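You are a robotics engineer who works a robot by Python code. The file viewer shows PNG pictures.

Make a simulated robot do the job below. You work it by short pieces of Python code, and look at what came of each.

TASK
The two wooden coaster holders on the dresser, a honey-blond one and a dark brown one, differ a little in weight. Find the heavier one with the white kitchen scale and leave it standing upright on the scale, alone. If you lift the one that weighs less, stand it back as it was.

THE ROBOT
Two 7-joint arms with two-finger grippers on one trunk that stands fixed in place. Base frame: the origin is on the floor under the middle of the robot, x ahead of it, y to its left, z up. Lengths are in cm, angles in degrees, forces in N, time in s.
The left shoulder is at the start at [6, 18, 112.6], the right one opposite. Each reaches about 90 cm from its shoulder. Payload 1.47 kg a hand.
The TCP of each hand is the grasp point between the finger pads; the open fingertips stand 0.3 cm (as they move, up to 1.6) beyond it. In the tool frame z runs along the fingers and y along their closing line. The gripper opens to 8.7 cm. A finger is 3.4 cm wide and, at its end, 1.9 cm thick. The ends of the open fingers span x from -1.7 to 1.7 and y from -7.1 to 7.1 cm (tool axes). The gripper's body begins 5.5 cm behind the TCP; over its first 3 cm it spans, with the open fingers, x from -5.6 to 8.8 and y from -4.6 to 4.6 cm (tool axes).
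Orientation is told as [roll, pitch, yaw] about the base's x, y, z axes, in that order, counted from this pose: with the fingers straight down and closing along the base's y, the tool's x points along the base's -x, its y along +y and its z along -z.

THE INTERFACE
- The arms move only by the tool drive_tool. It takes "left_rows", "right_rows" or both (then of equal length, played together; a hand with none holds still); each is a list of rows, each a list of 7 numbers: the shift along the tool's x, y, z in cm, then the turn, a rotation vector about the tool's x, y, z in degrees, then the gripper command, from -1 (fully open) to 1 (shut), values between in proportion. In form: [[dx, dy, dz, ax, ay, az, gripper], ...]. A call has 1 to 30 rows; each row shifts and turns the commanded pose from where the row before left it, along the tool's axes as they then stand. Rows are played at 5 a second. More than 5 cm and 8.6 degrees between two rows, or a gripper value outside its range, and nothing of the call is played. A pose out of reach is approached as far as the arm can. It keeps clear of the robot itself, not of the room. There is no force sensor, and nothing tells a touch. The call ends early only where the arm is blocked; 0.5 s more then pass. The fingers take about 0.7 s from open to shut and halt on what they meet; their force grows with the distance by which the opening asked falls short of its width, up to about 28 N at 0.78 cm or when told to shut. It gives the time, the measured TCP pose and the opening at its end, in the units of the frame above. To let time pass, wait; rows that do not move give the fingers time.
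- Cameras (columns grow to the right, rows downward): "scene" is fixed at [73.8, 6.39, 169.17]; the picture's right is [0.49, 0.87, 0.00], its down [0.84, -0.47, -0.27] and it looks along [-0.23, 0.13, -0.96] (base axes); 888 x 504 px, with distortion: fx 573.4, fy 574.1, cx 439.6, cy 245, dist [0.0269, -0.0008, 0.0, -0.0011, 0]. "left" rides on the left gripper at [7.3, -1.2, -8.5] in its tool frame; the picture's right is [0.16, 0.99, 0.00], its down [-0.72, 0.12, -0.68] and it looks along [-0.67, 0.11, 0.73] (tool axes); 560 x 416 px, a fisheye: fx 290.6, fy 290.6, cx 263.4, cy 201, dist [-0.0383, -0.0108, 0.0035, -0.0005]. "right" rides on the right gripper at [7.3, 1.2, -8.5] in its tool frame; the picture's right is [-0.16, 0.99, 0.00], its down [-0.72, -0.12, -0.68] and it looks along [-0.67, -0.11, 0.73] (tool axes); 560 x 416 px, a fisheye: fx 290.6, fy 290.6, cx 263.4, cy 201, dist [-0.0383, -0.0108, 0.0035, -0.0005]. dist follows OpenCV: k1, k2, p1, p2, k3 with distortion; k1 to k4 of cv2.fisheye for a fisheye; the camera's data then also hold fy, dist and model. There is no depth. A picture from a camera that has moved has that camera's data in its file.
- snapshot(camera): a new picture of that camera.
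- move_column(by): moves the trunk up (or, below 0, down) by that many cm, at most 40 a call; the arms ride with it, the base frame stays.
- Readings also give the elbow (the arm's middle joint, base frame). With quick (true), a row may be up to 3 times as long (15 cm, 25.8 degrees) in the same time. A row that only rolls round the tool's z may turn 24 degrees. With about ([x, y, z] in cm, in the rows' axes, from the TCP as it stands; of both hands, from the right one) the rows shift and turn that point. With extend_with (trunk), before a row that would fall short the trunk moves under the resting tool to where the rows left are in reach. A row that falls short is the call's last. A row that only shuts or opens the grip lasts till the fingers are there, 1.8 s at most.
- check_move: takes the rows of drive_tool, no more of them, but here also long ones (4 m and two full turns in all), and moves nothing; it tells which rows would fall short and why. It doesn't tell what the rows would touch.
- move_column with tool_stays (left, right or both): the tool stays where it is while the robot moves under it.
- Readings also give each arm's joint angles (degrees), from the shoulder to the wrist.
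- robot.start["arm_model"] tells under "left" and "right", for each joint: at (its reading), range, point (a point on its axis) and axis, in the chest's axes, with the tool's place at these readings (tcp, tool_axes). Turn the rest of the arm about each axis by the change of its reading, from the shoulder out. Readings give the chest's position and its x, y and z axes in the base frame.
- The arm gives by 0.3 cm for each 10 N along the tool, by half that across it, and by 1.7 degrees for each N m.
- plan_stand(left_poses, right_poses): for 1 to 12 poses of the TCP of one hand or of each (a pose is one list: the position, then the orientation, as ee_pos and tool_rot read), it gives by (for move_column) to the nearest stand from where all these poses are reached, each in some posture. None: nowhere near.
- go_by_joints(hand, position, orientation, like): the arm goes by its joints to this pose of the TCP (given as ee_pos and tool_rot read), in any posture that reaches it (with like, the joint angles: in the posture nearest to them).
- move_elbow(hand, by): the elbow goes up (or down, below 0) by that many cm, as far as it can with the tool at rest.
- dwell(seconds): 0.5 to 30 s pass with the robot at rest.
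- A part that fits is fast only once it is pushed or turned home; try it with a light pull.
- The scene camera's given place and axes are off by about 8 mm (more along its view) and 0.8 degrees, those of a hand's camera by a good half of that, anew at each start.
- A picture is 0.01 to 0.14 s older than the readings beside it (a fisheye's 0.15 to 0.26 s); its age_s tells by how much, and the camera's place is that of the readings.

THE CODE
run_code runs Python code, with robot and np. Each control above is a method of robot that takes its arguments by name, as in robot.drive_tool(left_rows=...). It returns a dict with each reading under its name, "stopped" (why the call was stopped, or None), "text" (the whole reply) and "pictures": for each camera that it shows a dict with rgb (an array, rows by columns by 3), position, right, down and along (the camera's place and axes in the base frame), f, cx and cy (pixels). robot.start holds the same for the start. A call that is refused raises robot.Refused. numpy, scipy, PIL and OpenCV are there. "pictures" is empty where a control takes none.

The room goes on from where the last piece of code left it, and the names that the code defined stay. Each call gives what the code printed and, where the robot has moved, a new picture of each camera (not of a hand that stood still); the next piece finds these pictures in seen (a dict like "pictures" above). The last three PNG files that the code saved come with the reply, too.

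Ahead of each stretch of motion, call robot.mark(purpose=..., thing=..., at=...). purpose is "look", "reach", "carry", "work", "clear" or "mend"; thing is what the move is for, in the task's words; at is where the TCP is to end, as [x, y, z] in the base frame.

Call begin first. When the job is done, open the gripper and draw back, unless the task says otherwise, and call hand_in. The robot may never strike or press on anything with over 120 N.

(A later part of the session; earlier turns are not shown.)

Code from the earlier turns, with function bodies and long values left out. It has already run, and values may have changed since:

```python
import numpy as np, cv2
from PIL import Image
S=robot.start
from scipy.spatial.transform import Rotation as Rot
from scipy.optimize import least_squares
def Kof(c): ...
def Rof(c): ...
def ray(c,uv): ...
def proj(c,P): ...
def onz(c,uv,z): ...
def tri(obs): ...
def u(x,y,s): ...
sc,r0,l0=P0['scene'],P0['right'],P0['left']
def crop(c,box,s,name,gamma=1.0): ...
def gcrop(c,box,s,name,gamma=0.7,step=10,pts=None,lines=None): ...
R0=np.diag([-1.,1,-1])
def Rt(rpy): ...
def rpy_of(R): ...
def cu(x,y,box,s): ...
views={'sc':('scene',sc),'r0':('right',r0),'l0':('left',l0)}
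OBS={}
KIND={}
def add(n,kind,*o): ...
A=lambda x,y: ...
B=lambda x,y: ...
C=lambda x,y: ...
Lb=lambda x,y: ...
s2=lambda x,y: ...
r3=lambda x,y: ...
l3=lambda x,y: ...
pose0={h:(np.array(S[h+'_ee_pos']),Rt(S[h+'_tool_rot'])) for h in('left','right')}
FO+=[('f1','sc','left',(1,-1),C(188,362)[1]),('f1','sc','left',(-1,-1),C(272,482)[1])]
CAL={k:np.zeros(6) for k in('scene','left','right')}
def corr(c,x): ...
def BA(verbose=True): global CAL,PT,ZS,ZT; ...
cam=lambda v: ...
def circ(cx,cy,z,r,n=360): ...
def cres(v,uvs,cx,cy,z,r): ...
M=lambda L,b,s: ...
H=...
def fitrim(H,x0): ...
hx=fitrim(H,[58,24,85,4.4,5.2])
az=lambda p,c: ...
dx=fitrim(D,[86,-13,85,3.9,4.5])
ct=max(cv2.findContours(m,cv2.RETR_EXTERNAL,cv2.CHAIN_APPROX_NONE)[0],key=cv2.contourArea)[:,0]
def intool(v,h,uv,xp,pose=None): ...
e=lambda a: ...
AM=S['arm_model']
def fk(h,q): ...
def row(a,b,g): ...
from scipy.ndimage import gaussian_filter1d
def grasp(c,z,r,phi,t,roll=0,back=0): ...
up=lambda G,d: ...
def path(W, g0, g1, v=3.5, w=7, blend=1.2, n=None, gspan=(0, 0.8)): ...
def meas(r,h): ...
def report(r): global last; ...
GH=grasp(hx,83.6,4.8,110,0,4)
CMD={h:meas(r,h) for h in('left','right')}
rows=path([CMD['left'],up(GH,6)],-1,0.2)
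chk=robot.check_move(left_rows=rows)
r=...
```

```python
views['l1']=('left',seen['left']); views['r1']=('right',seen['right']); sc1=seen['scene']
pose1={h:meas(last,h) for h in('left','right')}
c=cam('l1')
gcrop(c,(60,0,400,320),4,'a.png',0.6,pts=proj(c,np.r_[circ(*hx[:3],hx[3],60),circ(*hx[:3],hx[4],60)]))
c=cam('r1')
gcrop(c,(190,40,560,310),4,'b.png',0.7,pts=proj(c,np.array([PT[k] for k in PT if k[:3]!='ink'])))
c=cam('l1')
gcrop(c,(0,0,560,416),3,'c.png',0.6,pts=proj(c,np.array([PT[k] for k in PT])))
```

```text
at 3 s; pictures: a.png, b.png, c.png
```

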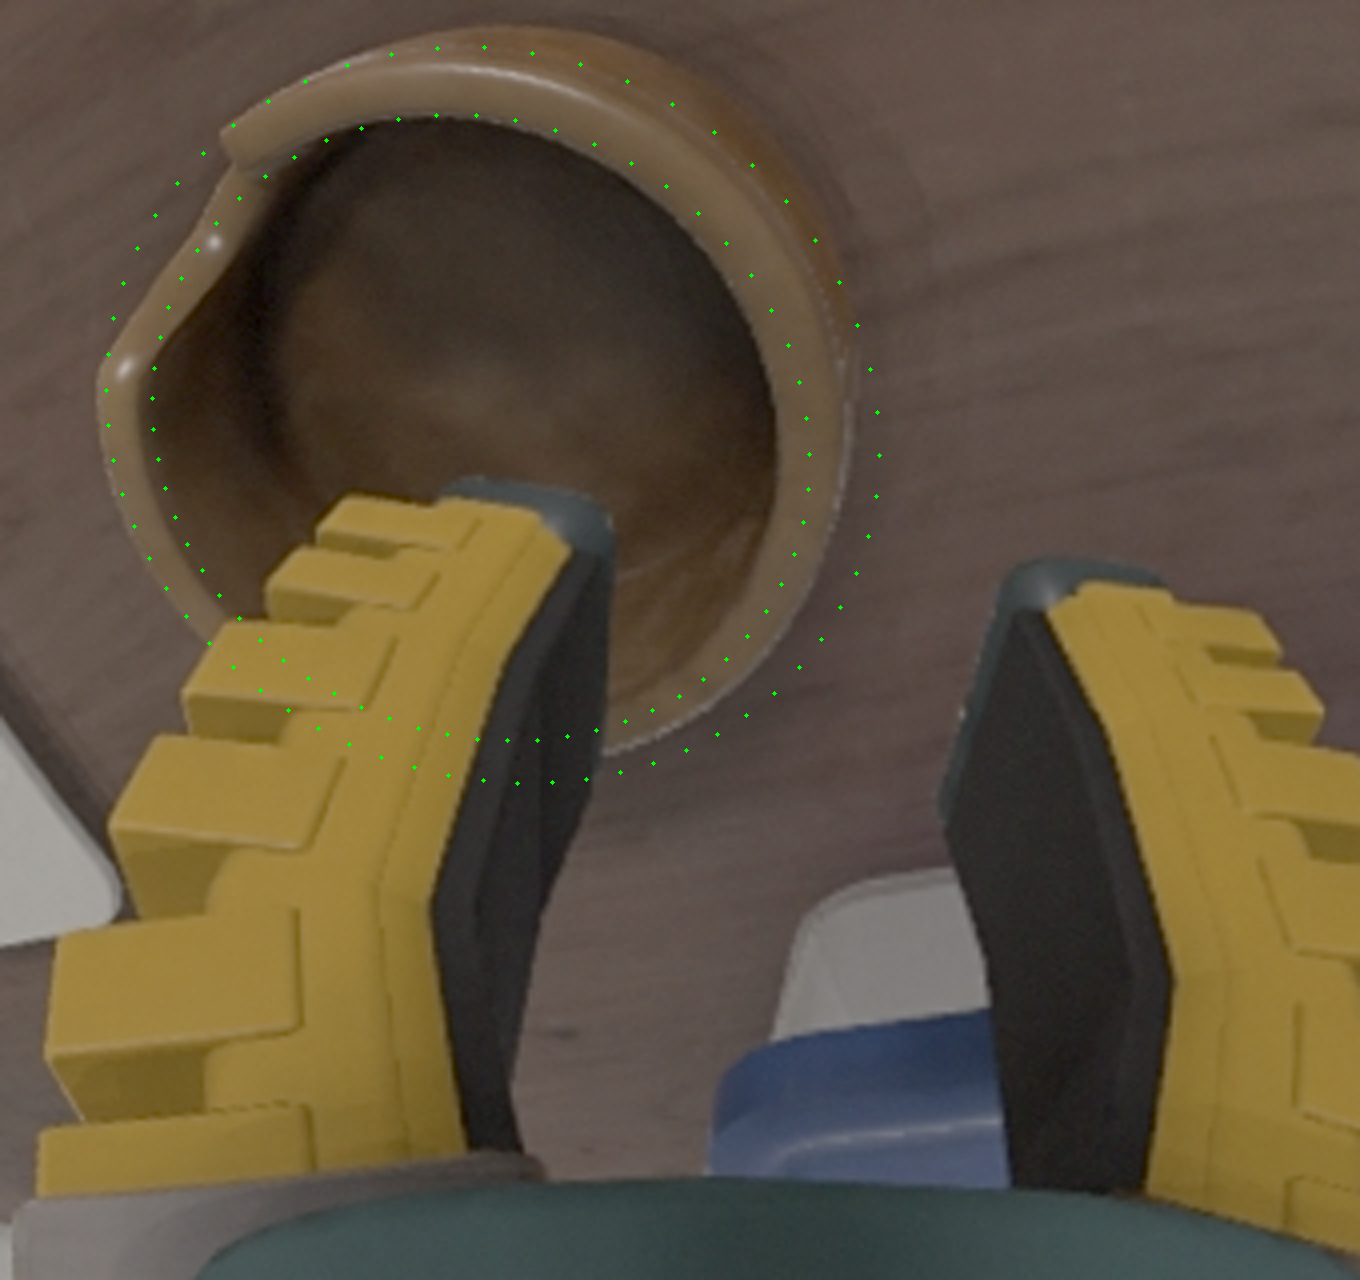

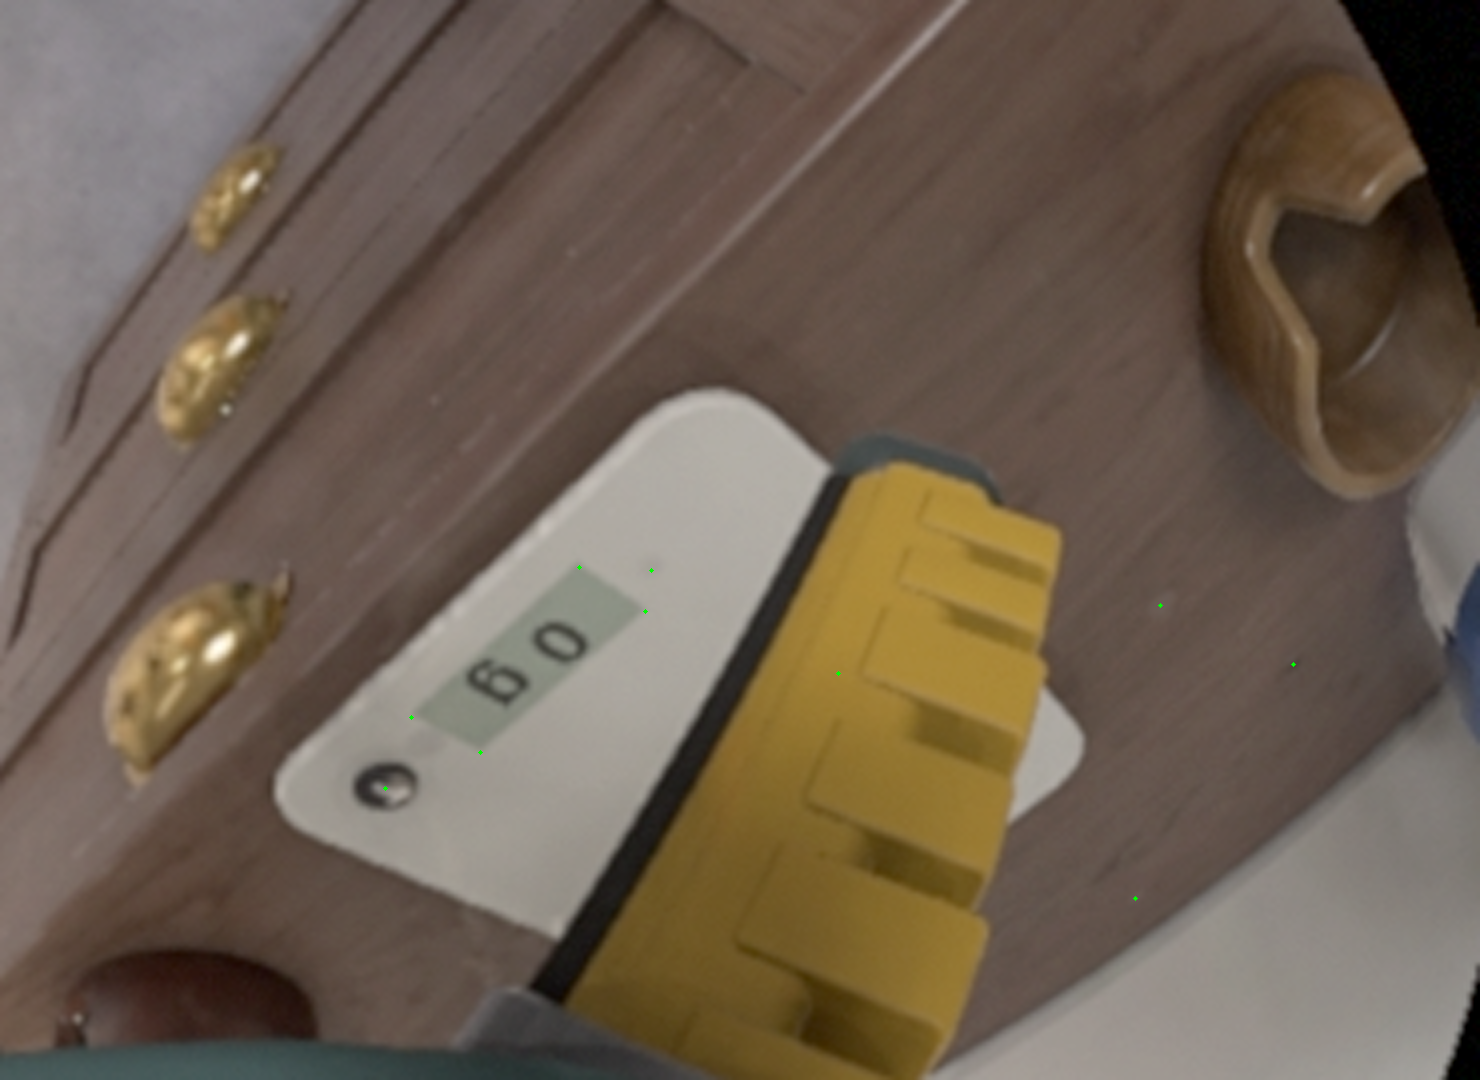

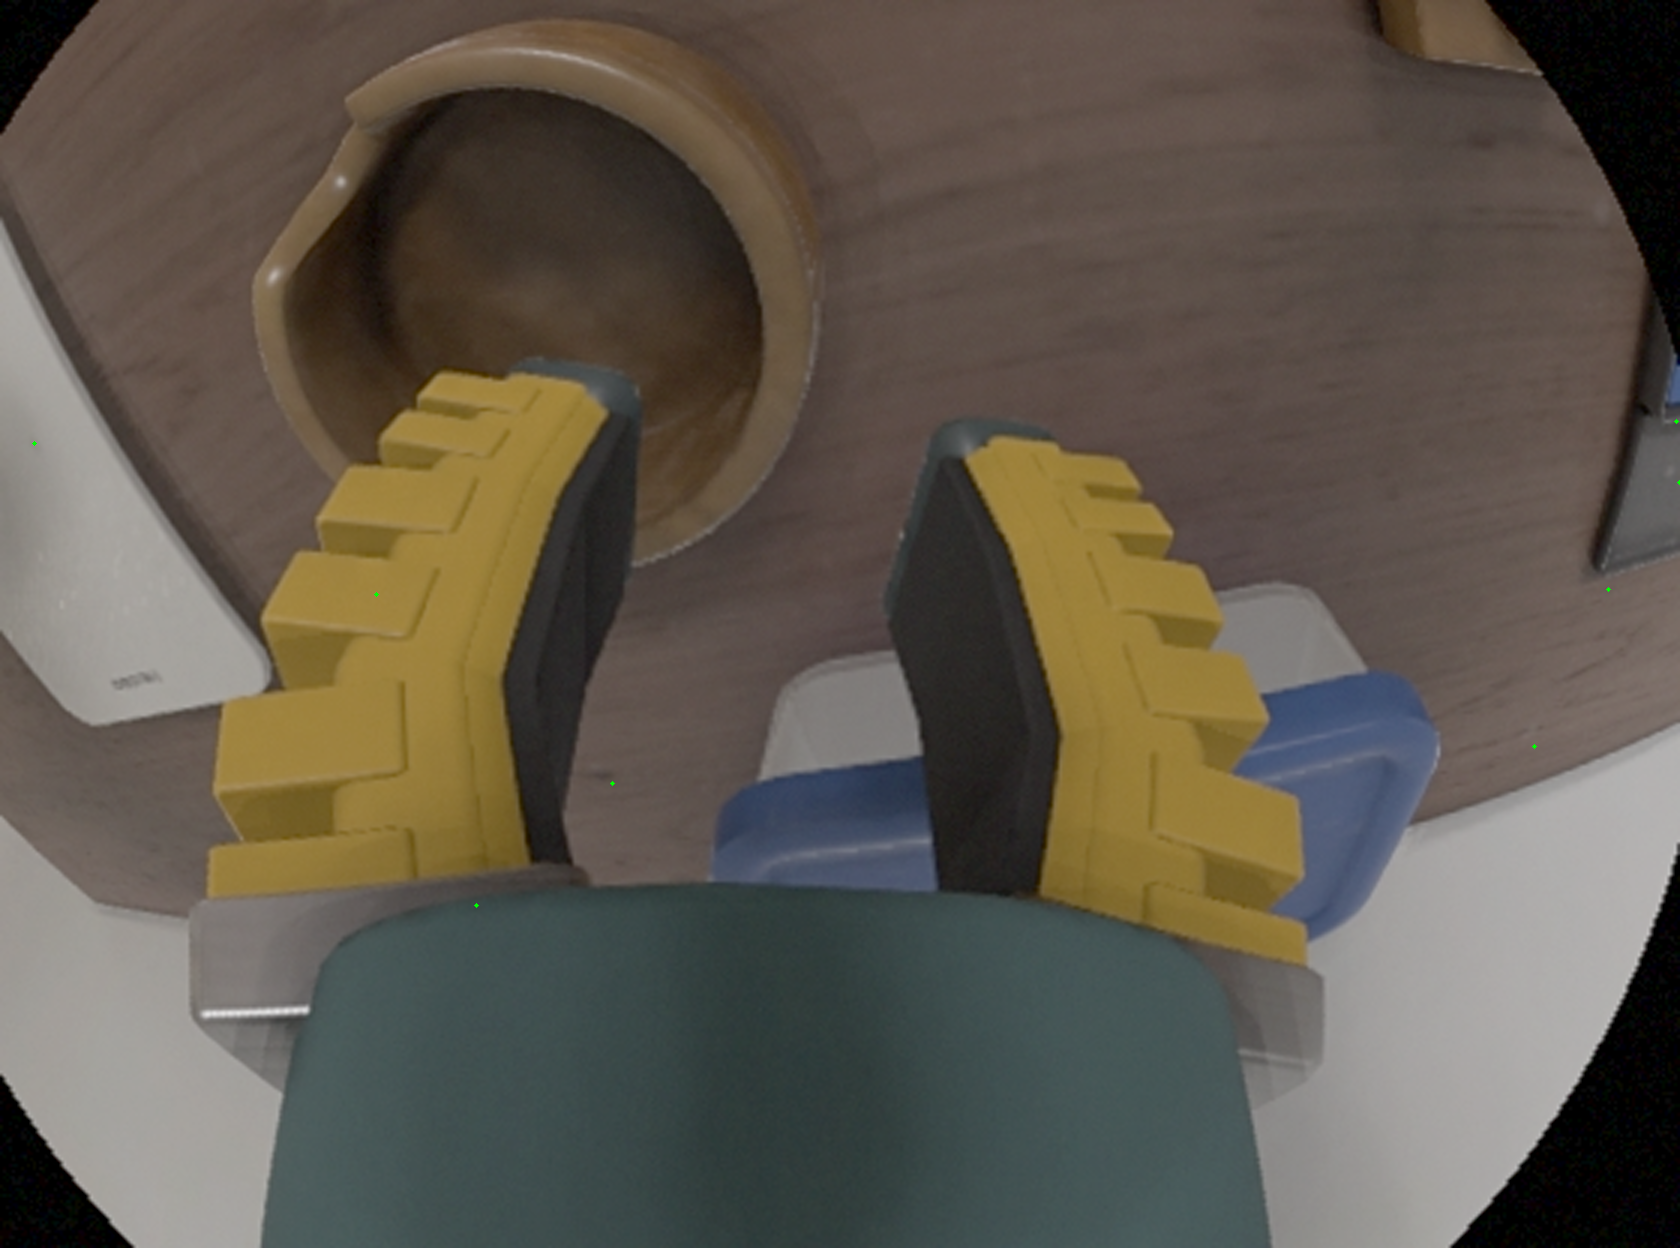

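```python
for L in ([(570,548),(507,660),(432,905),(465,1150)],[(1050,608),(1108,725),(1175,975),(1148,1190)]):
    q=np.array([intool('l1','left',cu(*p,(60,0),4),1.6,pose1['left']) for p in L]); print(q[:,1:].ravel())
R1=lambda x,y:('r1',cu(x,y,(190,40),4)); L1=lambda x,y:('l1',cu(x,y,(60,0),4))
add('d1','scale',R1(580,565));add('d2','scale',R1(648,609));add('d3','scale',R1(481,751));add('d4','scale',R1(412,716));add('T','free',R1(386,786));add('ss2','scale',R1(655,567))
add('spot','table',R1(1164,602));add('dark','table',R1(1296,661),L1(557,1031));add('ink3','free',('l1',u(1598,570,3)))
H['in'].append(('l1',M([(330,135),(440,116),(560,137),(660,195),(740,295),(777,420),(765,540),(715,640),(640,707),(140,420),(160,525),(215,605)],(60,0),4)))
H['out'].append(('l1',M([(250,108),(330,68),(97,410),(118,510),(170,598),(630,748),(720,703),(800,610),(845,490)],(60,0),4)))
RIMS={'h':[H,hx]}
def cres2(c,uvs,cx,cy,z,r):
    P=np.atleast_2d(onz(c,uvs,z)); a=np.arctan2(P[:,1]-cy,P[:,0]-cx)
    q0=proj(c,np.c_[cx+r*np.cos(a),cy+r*np.sin(a),a*0+z]); q1=proj(c,np.c_[cx+r*np.cos(a+.01),cy+r*np.sin(a+.01),a*0+z])
    t=q1-q0; t/=np.linalg.norm(t,axis=1)[:,None]; w=uvs-q0; return t[:,0]*w[:,1]-t[:,1]*w[:,0]
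def BA(verbose=True):
    global CAL,ZT,ZS,PT,EV
    names=list(OBS); fn=['f1','f3','f4','f5']; vn=[v for v in views if views[v][0]!='scene']
    x0=list(CAL['scene'])+list(CAL['left'])+list(CAL['right'])+[ZT,ZS]
    for n in names: x0+=list(tri([(cam(v),p) for v,p in OBS[n]])[0])
    x0+=[1.7,7.4,-1.7,1.7,4.8,-3,1.7,4,-4,1.7,3.2,-5]+[0]*6*len(vn); o2=len(x0)
    for k in RIMS: x0+=list(RIMS[k][1][:5])
    x0=np.array(x0,float); o=20+3*len(names)
    def f(x,rep=False):
        cal={'scene':x[:6],'left':x[6:12],'right':x[12:18]}
        ev={v:np.zeros(6) for v in views}; ev.update({v:x[o+12+6*i:o+18+6*i] for i,v in enumerate(vn)})
        cs={v:corr(c,cal[k]+ev[v]) for v,(k,c) in views.items()}; cf={v:corr(views[v][1],cal[views[v][0]]) for v in('sc','l0','r0')}
        r=[x[:6]/[.5,.5,.8,.5,.5,.5],x[6:12]/.3,x[12:18]/.3]+[ev[v]/[.06,.06,.06,.1,.1,.1] for v in vn]
        for i,n in enumerate(names):
            P=x[20+3*i:23+3*i]
            e=[proj(cs[v],P)-p for v,p in OBS[n]]; r+=[q/.5 for q in e]
            if KIND[n]=='table': r.append([(P[2]-x[18])/.02])
            if KIND[n]=='scale': r.append([(P[2]-x[19])/.03])
            if rep and np.abs(e).max()>.8: print(n,P,[(v,np.round(q,1).tolist()) for (v,_),q in zip(OBS[n],e) if np.abs(q).max()>.8])
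        F={n:x[o+3*i:o+3*i+3] for i,n in enumerate(fn)}
        for n in fn: r.append([(F[n][0]-1.7)/.1])
        for n,v,h,sg,p in FO:
            t,R=pose0[h]; e=proj(cf[v],t+R@(F[n]*[sg[0],sg[1],1]))-p; r.append(e/1.2)
            if rep and np.abs(e).max()>1.5: print(n,v,sg,e)
        for i,k in enumerate(RIMS):
            y=x[o2+5*i:o2+5*i+5]
            for io in RIMS[k][0]:
                for v,p in RIMS[k][0][io]:
                    e=cres2(cs[v],p,*y[:3],y[3 if io=='in' else 4]); r.append(e/1.0)
                    if rep: print(k,io,v,np.round([e.mean(),e.std()],1),end='; ')
        return np.concatenate(r)
    s=least_squares(f,x0,loss='soft_l1',f_scale=2); x=s.x
    sd=np.sqrt(np.diag(np.linalg.inv(s.jac.T@s.jac)))
    if verbose: f(x,True)
    CAL={'scene':x[:6],'left':x[6:12],'right':x[12:18]}; ZT,ZS=x[18:20]; PT={n:x[20+3*i:23+3*i] for i,n in enumerate(names)}
    for i,k in enumerate(RIMS): RIMS[k][1]=x[o2+5*i:o2+5*i+5]; print('\nrim',k,RIMS[k][1],sd[o2+5*i:o2+5*i+5])
    print(CAL,'ZT',ZT,'ZS',ZS,'sd',sd[18:20],'cost',s.cost)
BA(); hx=RIMS['h'][1]
print('scale',cv2.minAreaRect(onz(cam('sc'),ct,ZS)[:,:2].astype(np.float32)))
```

```text
[-2.23  0.54 -2.43 -1.15 -2.42 -3.61 -1.92 -5.22]
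[ 2.03  0.57  2.25 -1.05  2.22 -3.59  1.72 -5.17]
dark [75.37 31.56 80.23] [('l1', [1.1, 0.5])]
ink3 [47.38 57.29 80.38] [('l0', [-0.2, -1.5])]
f1 sc (-1, -1) [-0.64 -1.76]
h in sc [0.2 0.5]; h in l0 [0.2 0.5]; h in r0 [-0.2  0.3]; h in l1 [0.1 1. ]; h out sc [0.5 0.4]; h out l0 [0.6 0.6]; h out r0 [-0.1  0.6]; h out l1 [-0.3  0.4]; 
rim h [57.93 24.28 85.05  4.54  5.31] [0.08 0.07 0.29 0.03 0.03]
{'scene': array([ 0.02, -0.07, -1.04, -0.79, -0.23,  0.46]), 'left': array([ 0.25,  0.23,  0.62, -0.16,  0.11,  0.3 ]), 'right': array([ 0.26, -0.18, -0.77,  0.17, -0.22,  0.4 ])} ZT 80.23030060778686 ZS 82.16587522731975 sd [0.3 0.3] cost 48.91899078351251
scale ((73.87178039550781, 6.104747772216797), (21.826419830322266, 16.81471824645996), 45.11096954345703)
at 3 s; pictures: none, as the robot has not moved
```

```python
GH=grasp(hx,83.5,4.78,110,0,0)
def go(h,W,g0,g1,extra=None,**k):
    rows=path([CMD[h]]+W,g0,g1,**k)+(extra or [])
    chk=robot.check_move(**{h+'_rows':rows})
    if 'every row' not in chk['text']: print(chk['text']); raise RuntimeError('reach')
    r=robot.drive_tool(**{h+'_rows':rows}); CMD[h]=W[-1]; report(r); return r
Z=lambda g:[0,0,0,0,0,0,g]
robot.mark(purpose='reach',thing='honey-blond coaster holder',at=list(GH[0]))
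go('left',[GH],0.2,0.2,v=2,extra=[Z(1)])
```

```text
stopped None t 5.4 chest [2.95, 0.05, 102.65]
left [56.3  28.61 83.55] [-0.1, 0.1, 19.8] w 0.18 q [4.6, 39.2, -9.1, 98.3, -21.5, 41.0, 24.4] elbow [31.5, 29.63, 125.7]
   err [ 0.01 -0.16  0.05] [-0.13  0.06 -0.2 ]
right [55.96 -3.9  93.32] [0.0, 0.0, 0.0] w 8.68 q [-20.6, 39.8, -3.1, 95.0, -21.3, 53.6, 32.1] elbow [30.39, -18.3, 129.87]
   err [-0.01  0.   -0.16] [0. 0. 0.]
at 5 s; pictures: scene, left
```

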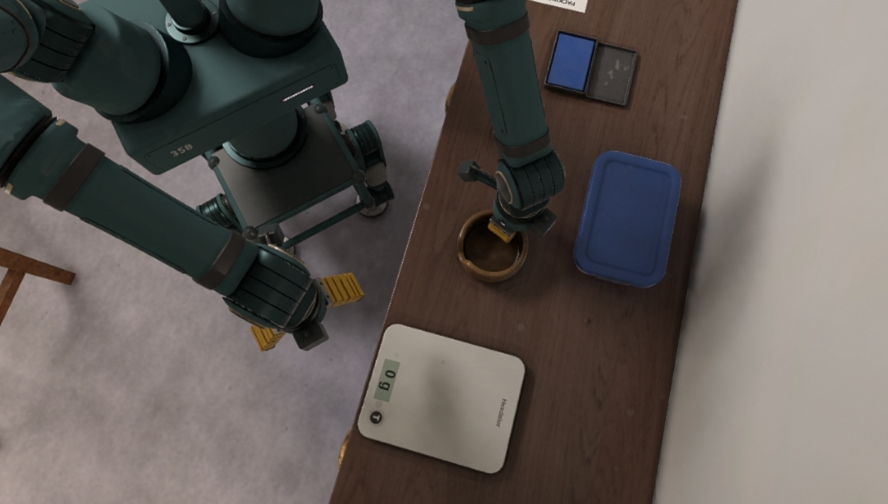

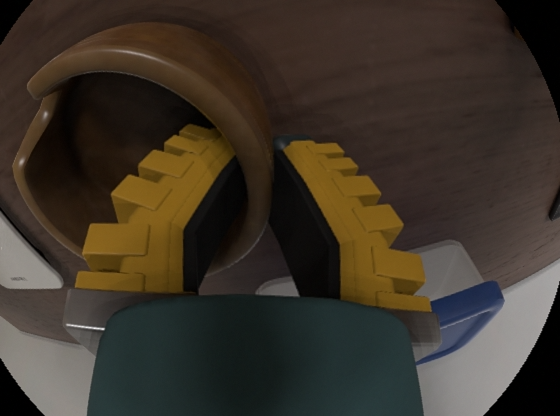

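```python
l2=seen['left']; sc2=seen['scene']; pose2=meas(last,'left'); c=corr(l2,CAL['left'])
gcrop(c,(0,0,400,320),4,'a.png',0.55,pts=proj(c,np.r_[circ(*hx[:3],hx[3],60),circ(*hx[:3],hx[4],60)]))
a=gcrop(sc,(445,195,545,295),7,None); b=gcrop(sc2,(445,195,545,295),7,None); Image.fromarray(np.hstack([a,b])).save('b.png')
```

```text
at 5 s; pictures: a.png, b.png
```

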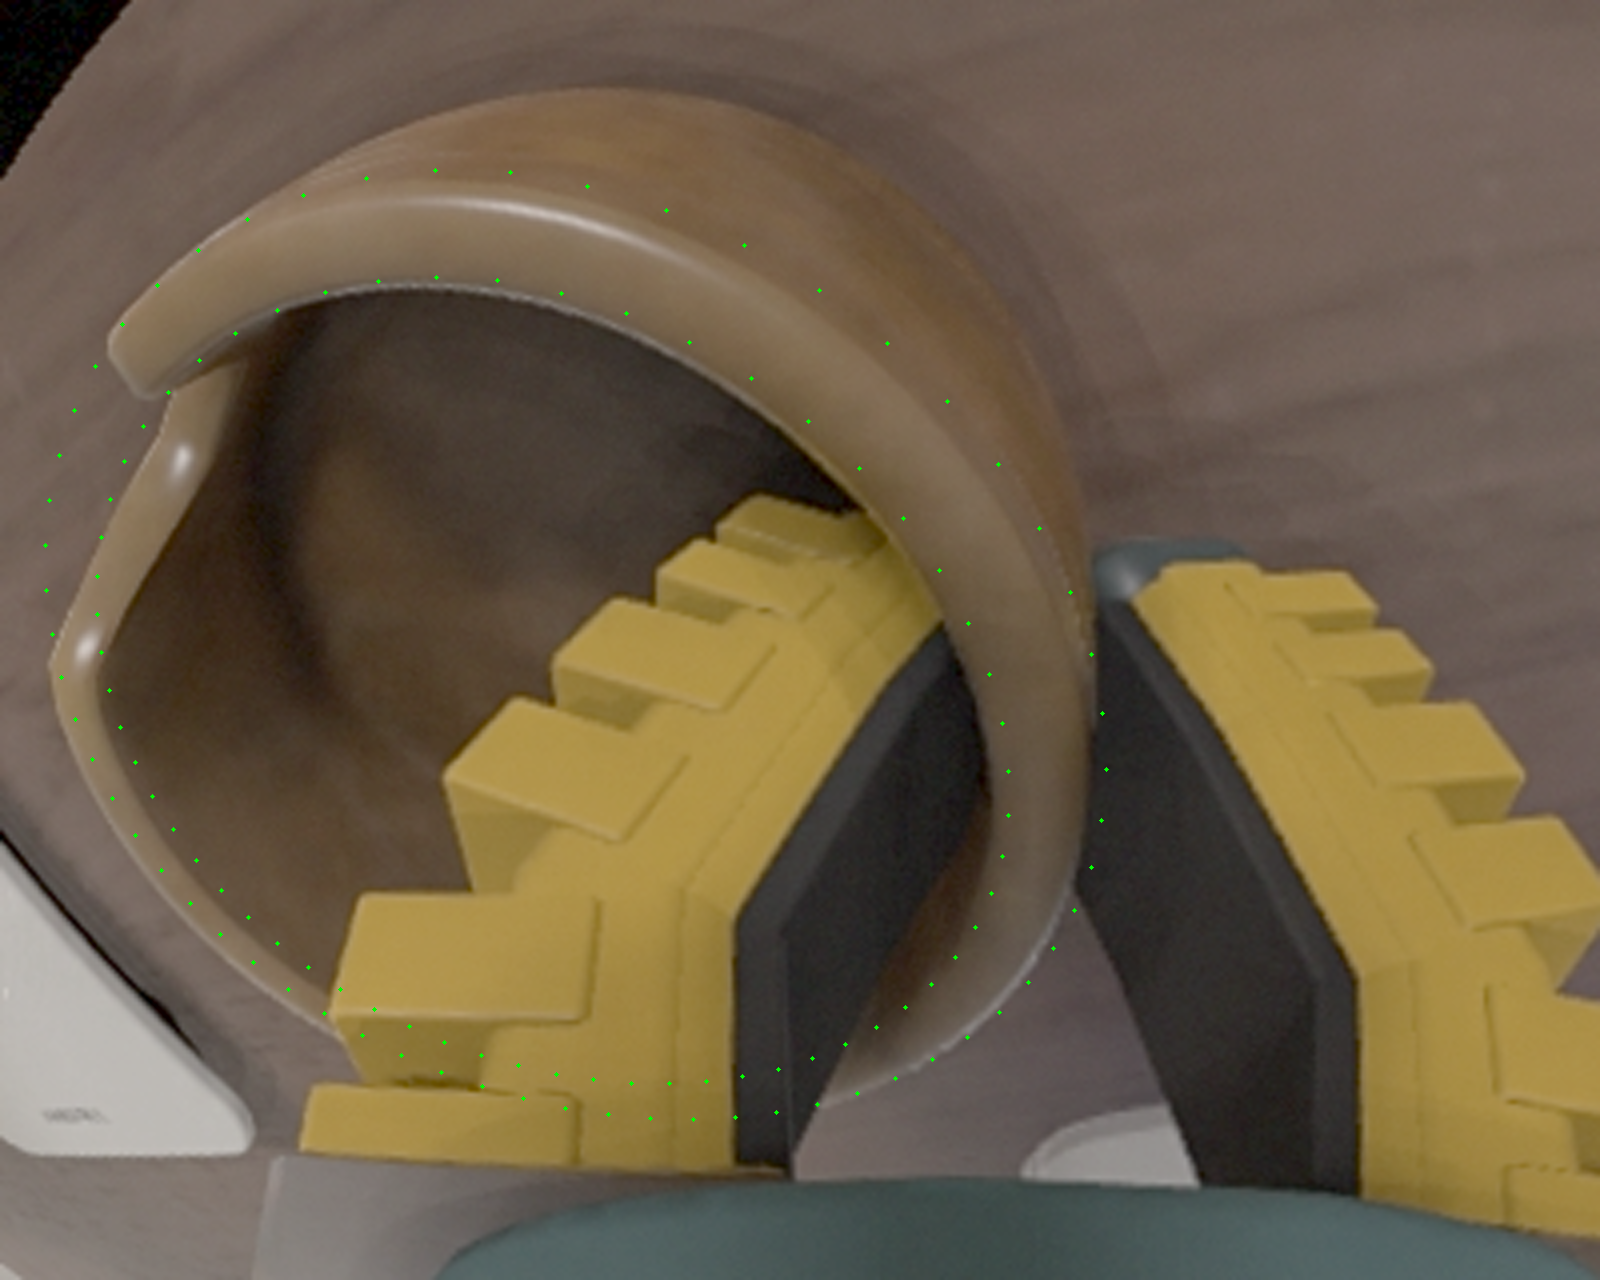

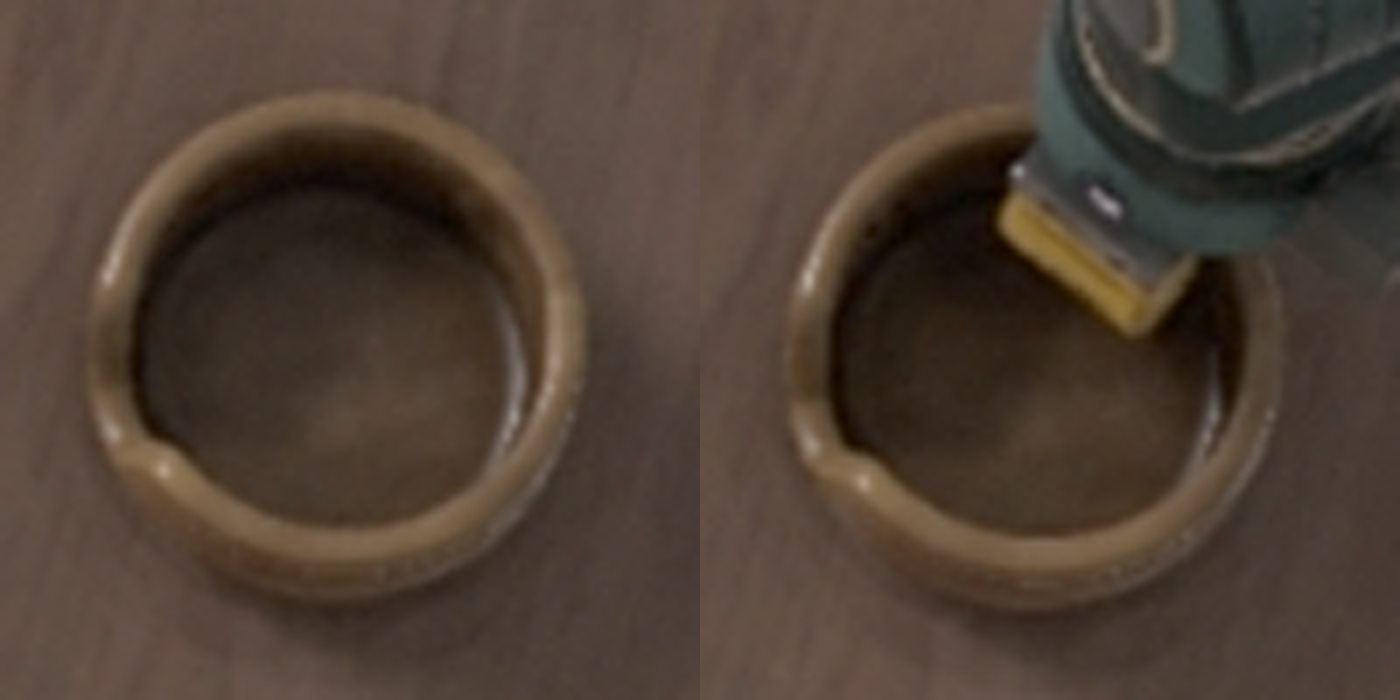

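```python
robot.mark(purpose='carry',thing='honey-blond coaster holder',at=list(up(GH,5)[0]))
go('left',[up(GH,5)],1,1,v=2)
c=corr(seen['left'],CAL['left'])
a=gcrop(l2,(0,0,400,320),2,None,0.6); b=gcrop(c,(0,0,400,320),2,None,0.6); Image.fromarray(np.hstack([a,b])).save('a.png')
rs=robot.snapshot(camera='right')['pictures']['right']; gcrop(rs,(400,0,560,200),5,'b.png',0.6);
```

```text
stopped None t 6.7 chest [2.98, 0.07, 102.64]
left [56.28 28.73 88.34] [0.0, 0.2, 19.9] w 0.01 q [3.0, 34.4, -8.7, 97.6, -20.7, 46.8, 23.9] elbow [29.66, 29.42, 128.08]
   err [-0.01 -0.04 -0.16] [-0.07  0.19 -0.1 ]
right [55.99 -3.89 93.3 ] [0.0, 0.0, 0.0] w 8.68 q [-20.6, 39.8, -3.1, 95.0, -21.3, 53.6, 32.1] elbow [30.39, -18.3, 129.87]
   err [ 0.02  0.01 -0.18] [0. 0. 0.]
at 7 s; pictures: scene, left, a.png, b.png
```

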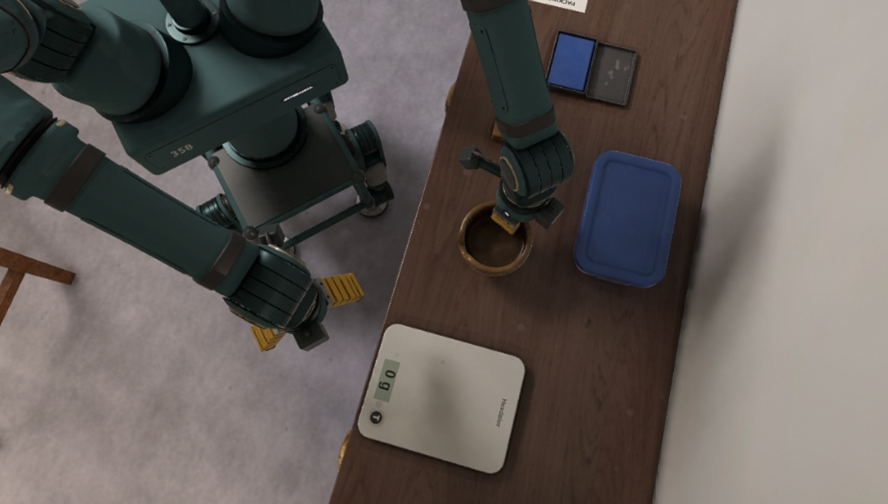

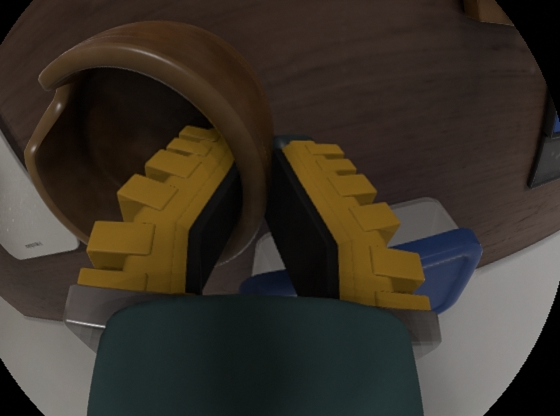

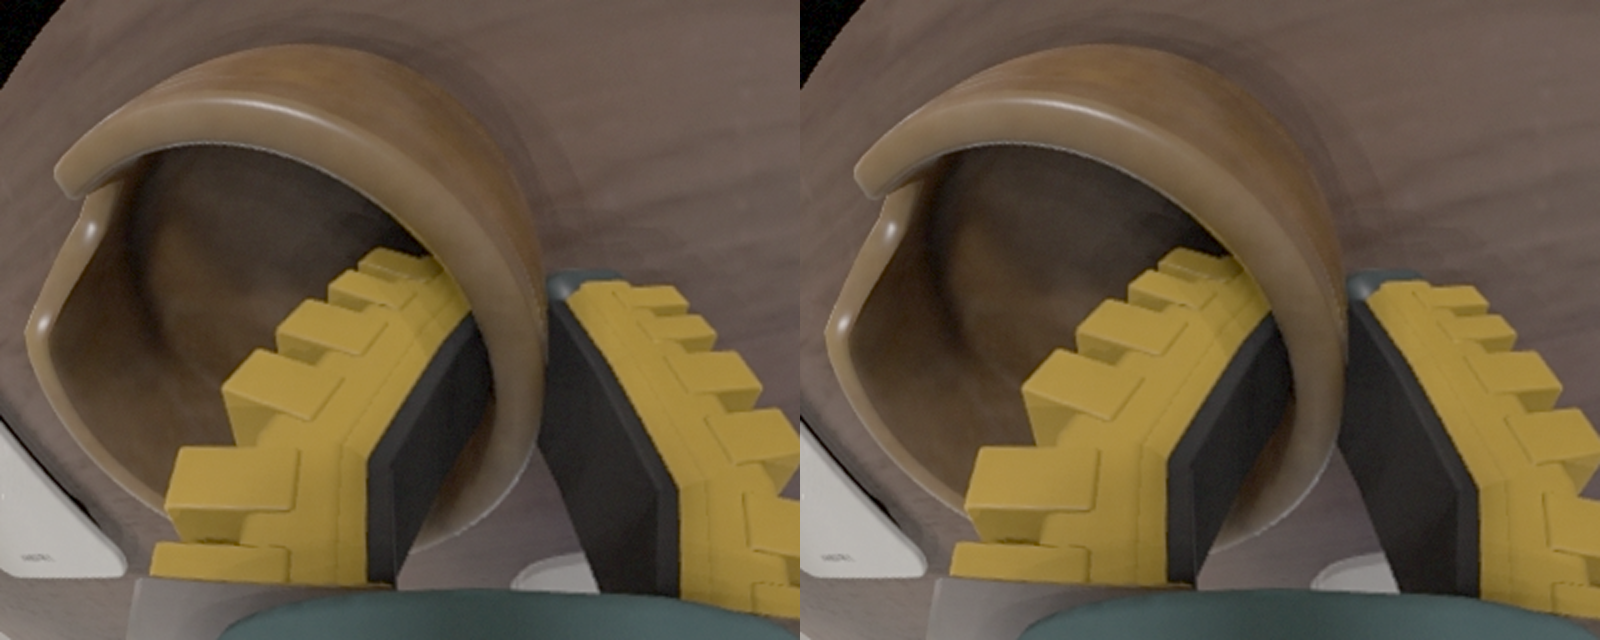

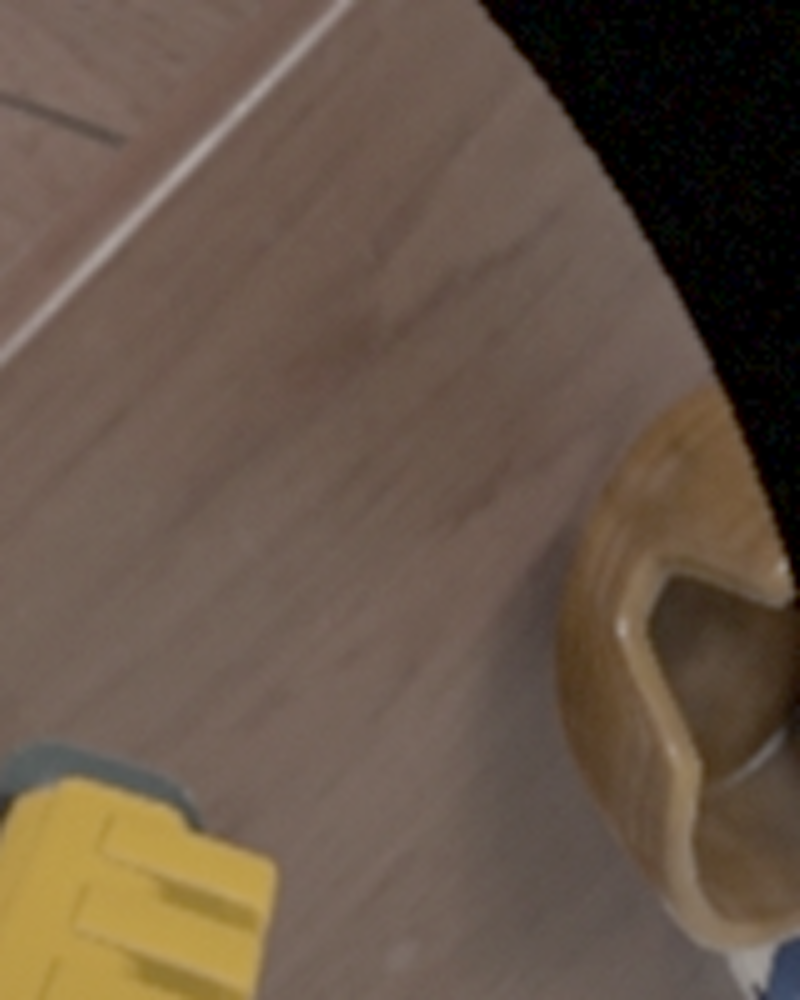

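```python
l3v=seen['left']; sc3=seen['scene']; pose3=meas(last,'left'); c=corr(l3v,CAL['left'])
gcrop(c,(0,0,400,320),4,'a.png',0.55);
```

```text
at 7 s; pictures: a.png
```

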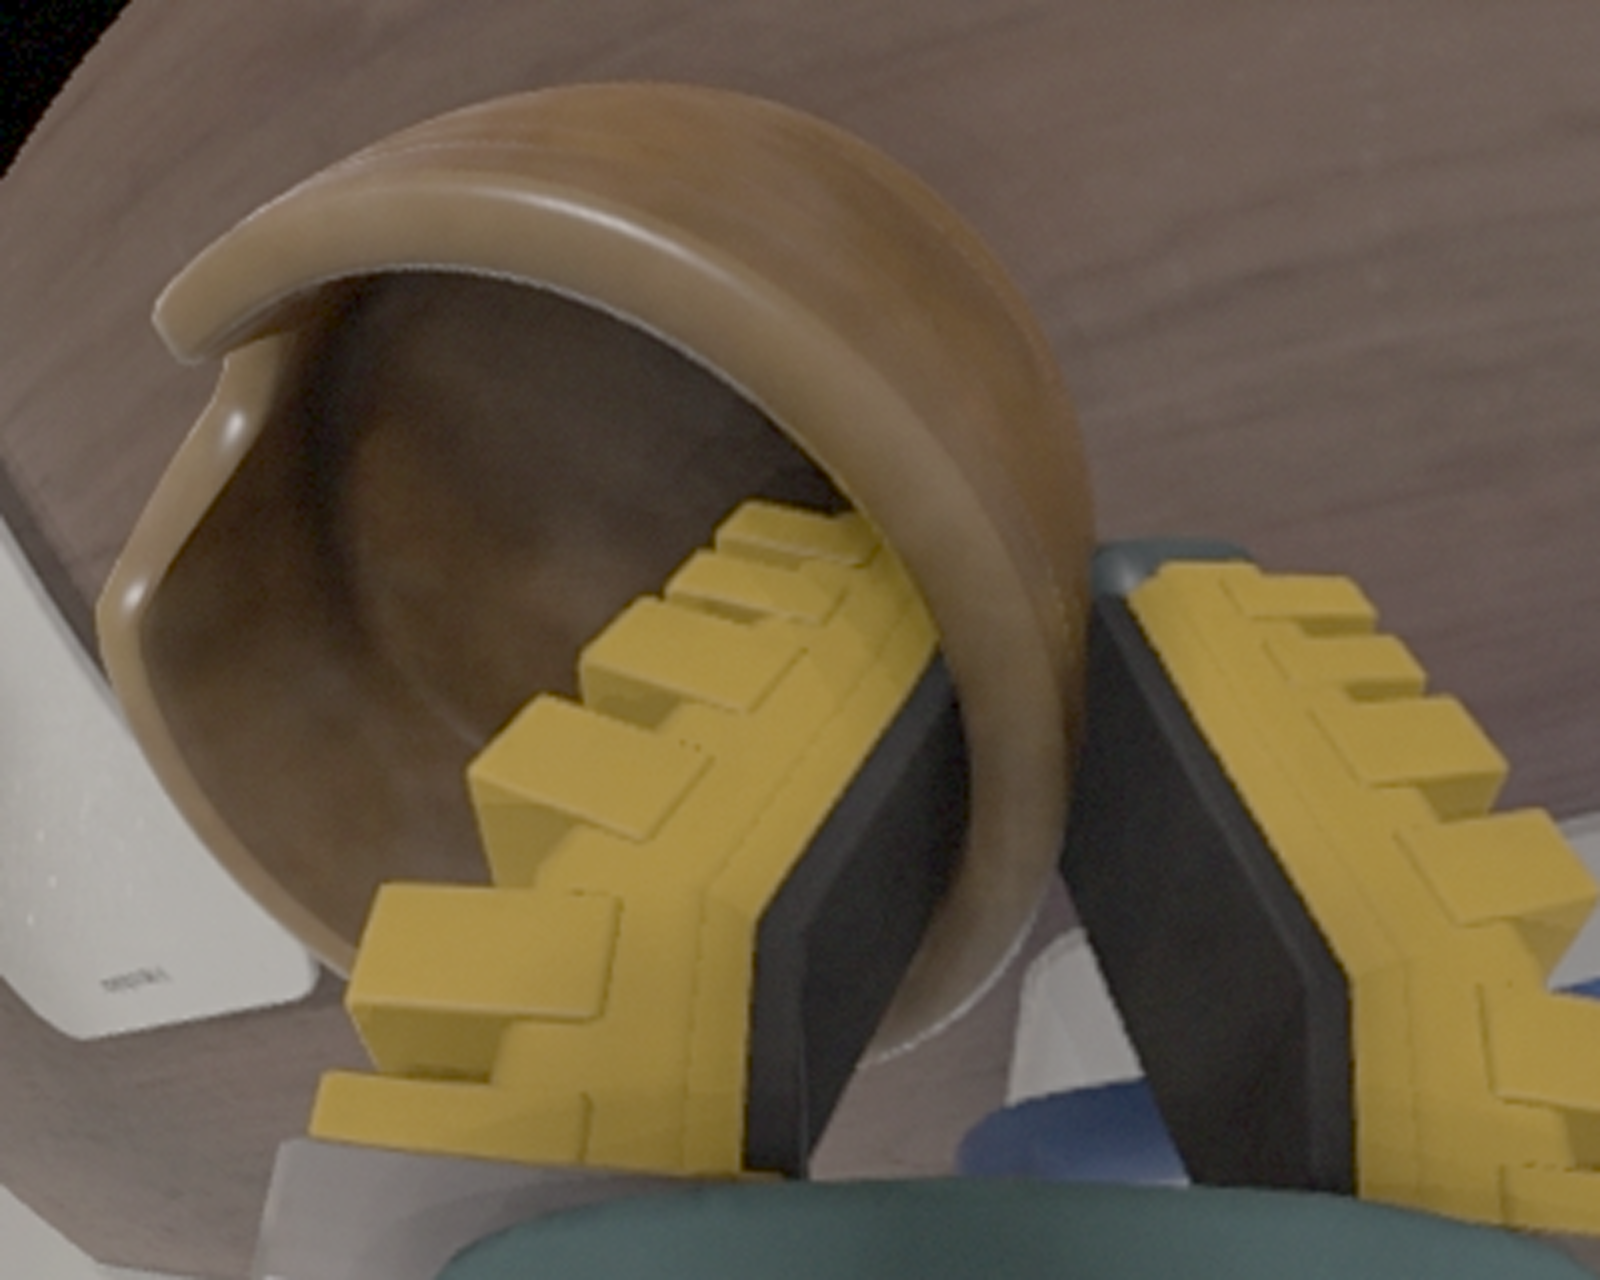

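```python
def tilt(ax,ay): return Rot.from_rotvec(np.radians([ax,ay,0])).as_matrix()
def raycirc(c,uvs,C,Rm,r):
    a=np.radians(np.arange(1440)/4); Q=C+np.c_[r*np.cos(a),r*np.sin(a),0*a]@Rm.T-c['position']
    d=np.atleast_2d(ray(c,uvs)); dist=np.sqrt(np.maximum((Q**2).sum(1)[None]-(d@Q.T)**2,1e-12)); return dist.min(1)
def fitcup(obs,x0,Rmaj,tube,h,free=False):
    # obs: (cam, rim silhouettes, base silhouettes); x: centre of rim tube, tilt x, tilt y
    def f(x):
        Rm=tilt(x[3],x[4]); r=[]; RM,tb,hh=(x[5:8] if free else (Rmaj,tube,h))
        for c,p,b in obs:
            r.append((raycirc(c,p,x[:3],Rm,RM)-tb)/.03)
            if len(b): r.append((raycirc(c,b,x[:3]-hh*Rm[:,2],Rm,RM)-tb)/.05)
        if free: r.append([(x[5]-Rmaj)/.03,(x[6]-tube)/.1,(x[7]-h)/.3])
        return np.concatenate(r)
    s=least_squares(f,list(x0)+([Rmaj,tube,h] if free else []),diff_step=None,x_scale=1,loss='soft_l1'); print(s.x,'cost',round(s.cost,1)); return s.x
m4=lambda L:M(L,(0,0),4)
p2=m4([(240,325),(320,295),(420,285),(560,305),(680,360),(800,445),(900,560),(965,680),(990,800),(975,915),(100,690),(135,795),(200,890),(290,975),(180,268),(250,215),(75,750),(140,875),(240,970),(320,1028),(860,1090),(960,1040),(1050,930)])
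b2=m4([(450,115),(600,88),(760,120),(900,210),(1010,345)])
p3=m4([(260,318),(330,280),(420,267),(560,292),(680,350),(800,440),(890,545),(945,660),(970,790),(945,905),(145,660),(180,760),(250,865),(330,935),(215,245),(290,190),(115,690),(170,800),(250,893),(330,965),(890,1050),(970,1000),(1035,915)])
b3=m4([(470,112),(620,82),(780,105),(930,195),(1040,335)])
y2=fitcup([(corr(l2,CAL['left']),p2,b2)],[hx[0],hx[1],84.7,0,0],4.92,.42,4,True)
y3=fitcup([(corr(l3v,CAL['left']),p3,b3)],[hx[0],hx[1],89,5,0],*y2[5:8])
for y,p in((y2,pose2),(y3,pose3)): print('in tool',p[1].T@(y[:3]-p[0]),p[1].T@tilt(*y[3:5])[:,2])
```

```text
[58.   24.13 85.2  -0.15  1.18  4.92  0.3   3.75] cost 23.7
[58.11 24.06 90.12 10.26  8.78] cost 61.3
in tool [-0.07 -4.8  -1.64] [-0.02 -0.01 -1.  ]
in tool [-0.12 -5.02 -1.78] [-0.08 -0.22 -0.97]
at 7 s; pictures: none, as the robot has not moved
```

```python
c3=corr(l3v,CAL['left']); c2=corr(l2,CAL['left'])
Ct=pose2[1].T@(y2[:3]-pose2[0]); Rtl=pose2[1].T@tilt(*y2[3:5])
def hinge(x,pose):
    Q=Rot.from_rotvec(np.radians(x[:3])).as_matrix(); pv=np.array([0,0,1.1])
    return pose[0]+pose[1]@(Q@(Ct-pv)+pv+x[3:6]),pose[1]@Q@Rtl
def f(x):
    Cc,Rm=hinge(x,pose3)
    return np.r_[(raycirc(c3,p3,Cc,Rm,4.92)-.3)/.03,(raycirc(c3,b3,Cc-3.75*Rm[:,2],Rm,4.92)-.3)/.05,x[1:3]/3,x[3:6]/.1]
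s=least_squares(f,[-8,0,0,0,0,0],loss='soft_l1'); print(s.x,s.cost); Cc,Rm=hinge(s.x,pose3); print(Cc,Rm[:,2])
def rings(Cc,Rm,ri=4.6,ro=5.25,h=4.0): return np.r_[circ(0,0,0,ri,48),circ(0,0,0,ro,48),circ(0,0,-h,ro,48)]@Rm.T+Cc
gcrop(c3,(0,0,400,320),3,'a.png',0.55,pts=proj(c3,rings(Cc,Rm)))
c=corr(rs,CAL['right']); gcrop(c,(480,50,560,210),6,'b.png',0.6,pts=proj(c,rings(Cc,Rm)))
c=corr(sc3,CAL['scene']); gcrop(c,(445,190,545,290),8,'c.png',0.6,pts=proj(c,rings(Cc,Rm)));
```

```text
[-5.    0.75 -0.04  0.    0.07  0.08] 34.71797083590799
[58.07 24.12 89.47] [ 0.06 -0.08  1.  ]
at 7 s; pictures: a.png, b.png, c.png
```

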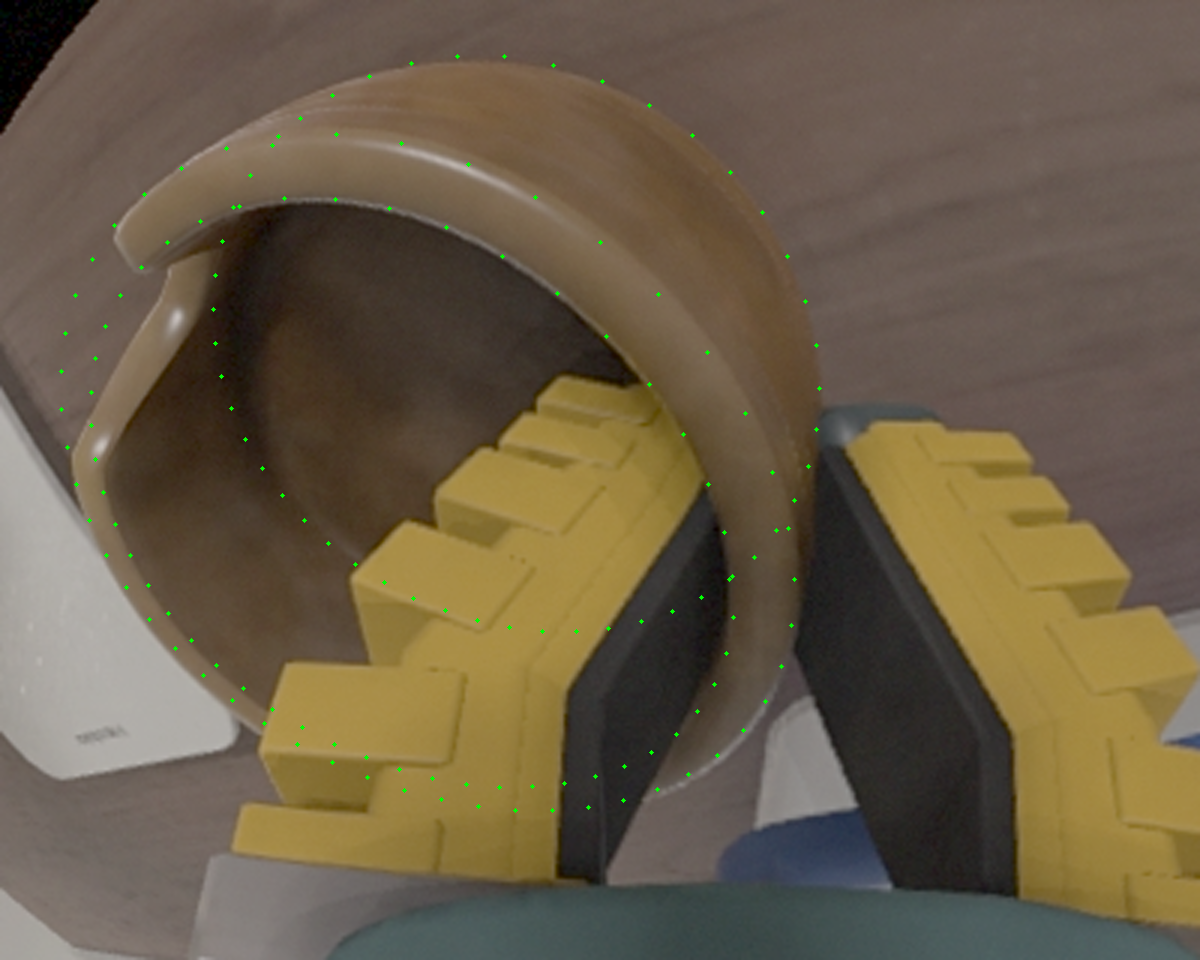

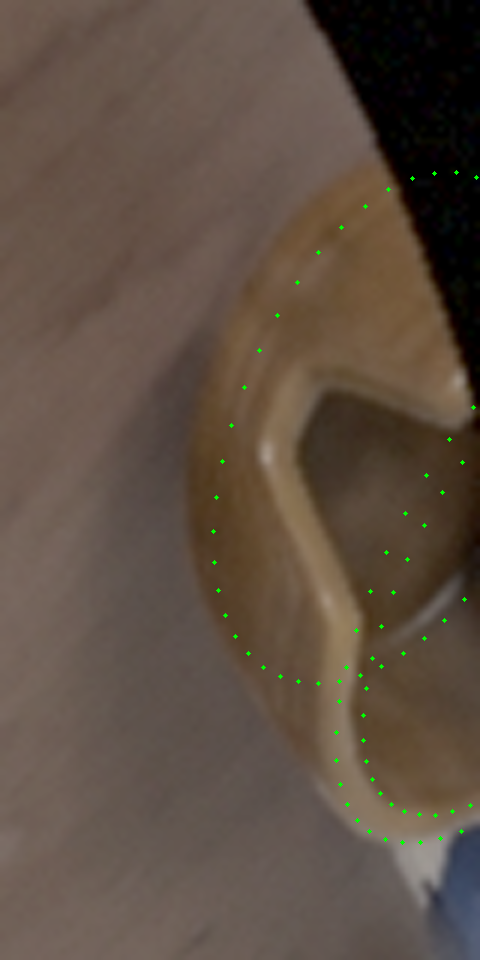

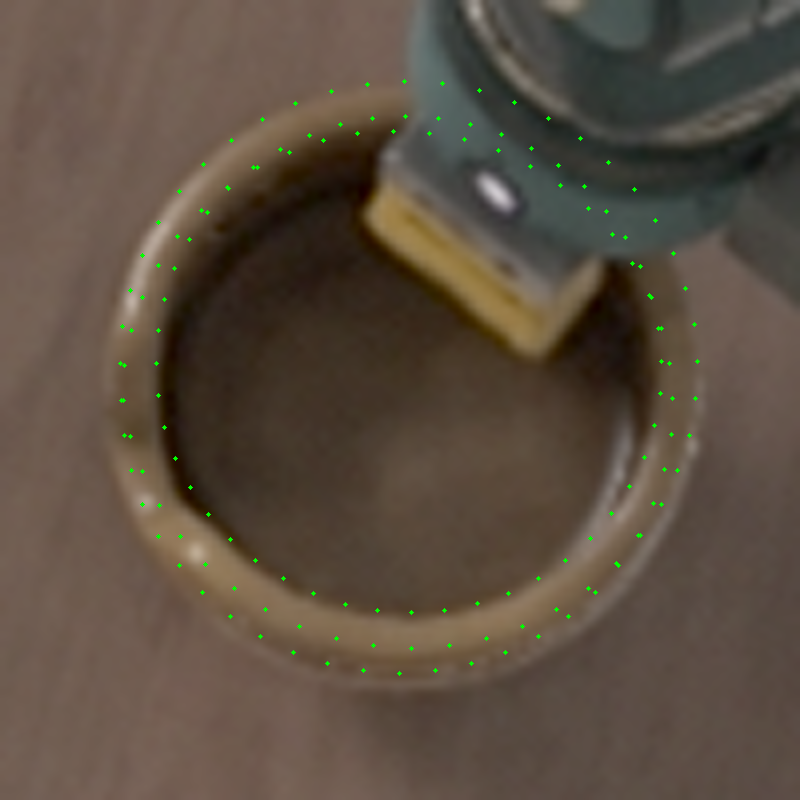

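```python
SC=np.array([74.2,6.5])
PH=grasp(SC,ZS+3.37,4.85,110,0,3)
robot.mark(purpose='carry',thing='honey-blond coaster holder',at=list(PH[0]))
go('left',[up(PH,3.2),PH],1,1,v=2.6,blend=1.2)
```

```text
stopped None t 10.3 chest [2.98, 0.06, 102.65]
left [72.51 10.96 85.49] [-3.3, -0.2, 20.0] w 0.01 q [-7.2, 65.7, -4.2, 50.9, -14.8, 64.7, 31.7] elbow [40.49, 18.06, 114.69]
   err [-0.03 -0.1  -0.05] [-0.21 -0.29 -0.  ]
right [55.99 -3.89 93.3 ] [0.0, 0.0, 0.0] w 8.68 q [-20.6, 39.8, -3.1, 95.0, -21.3, 53.6, 32.1] elbow [30.39, -18.3, 129.87]
   err [ 0.02  0.01 -0.18] [0. 0. 0.]
at 10 s; pictures: scene, left
```

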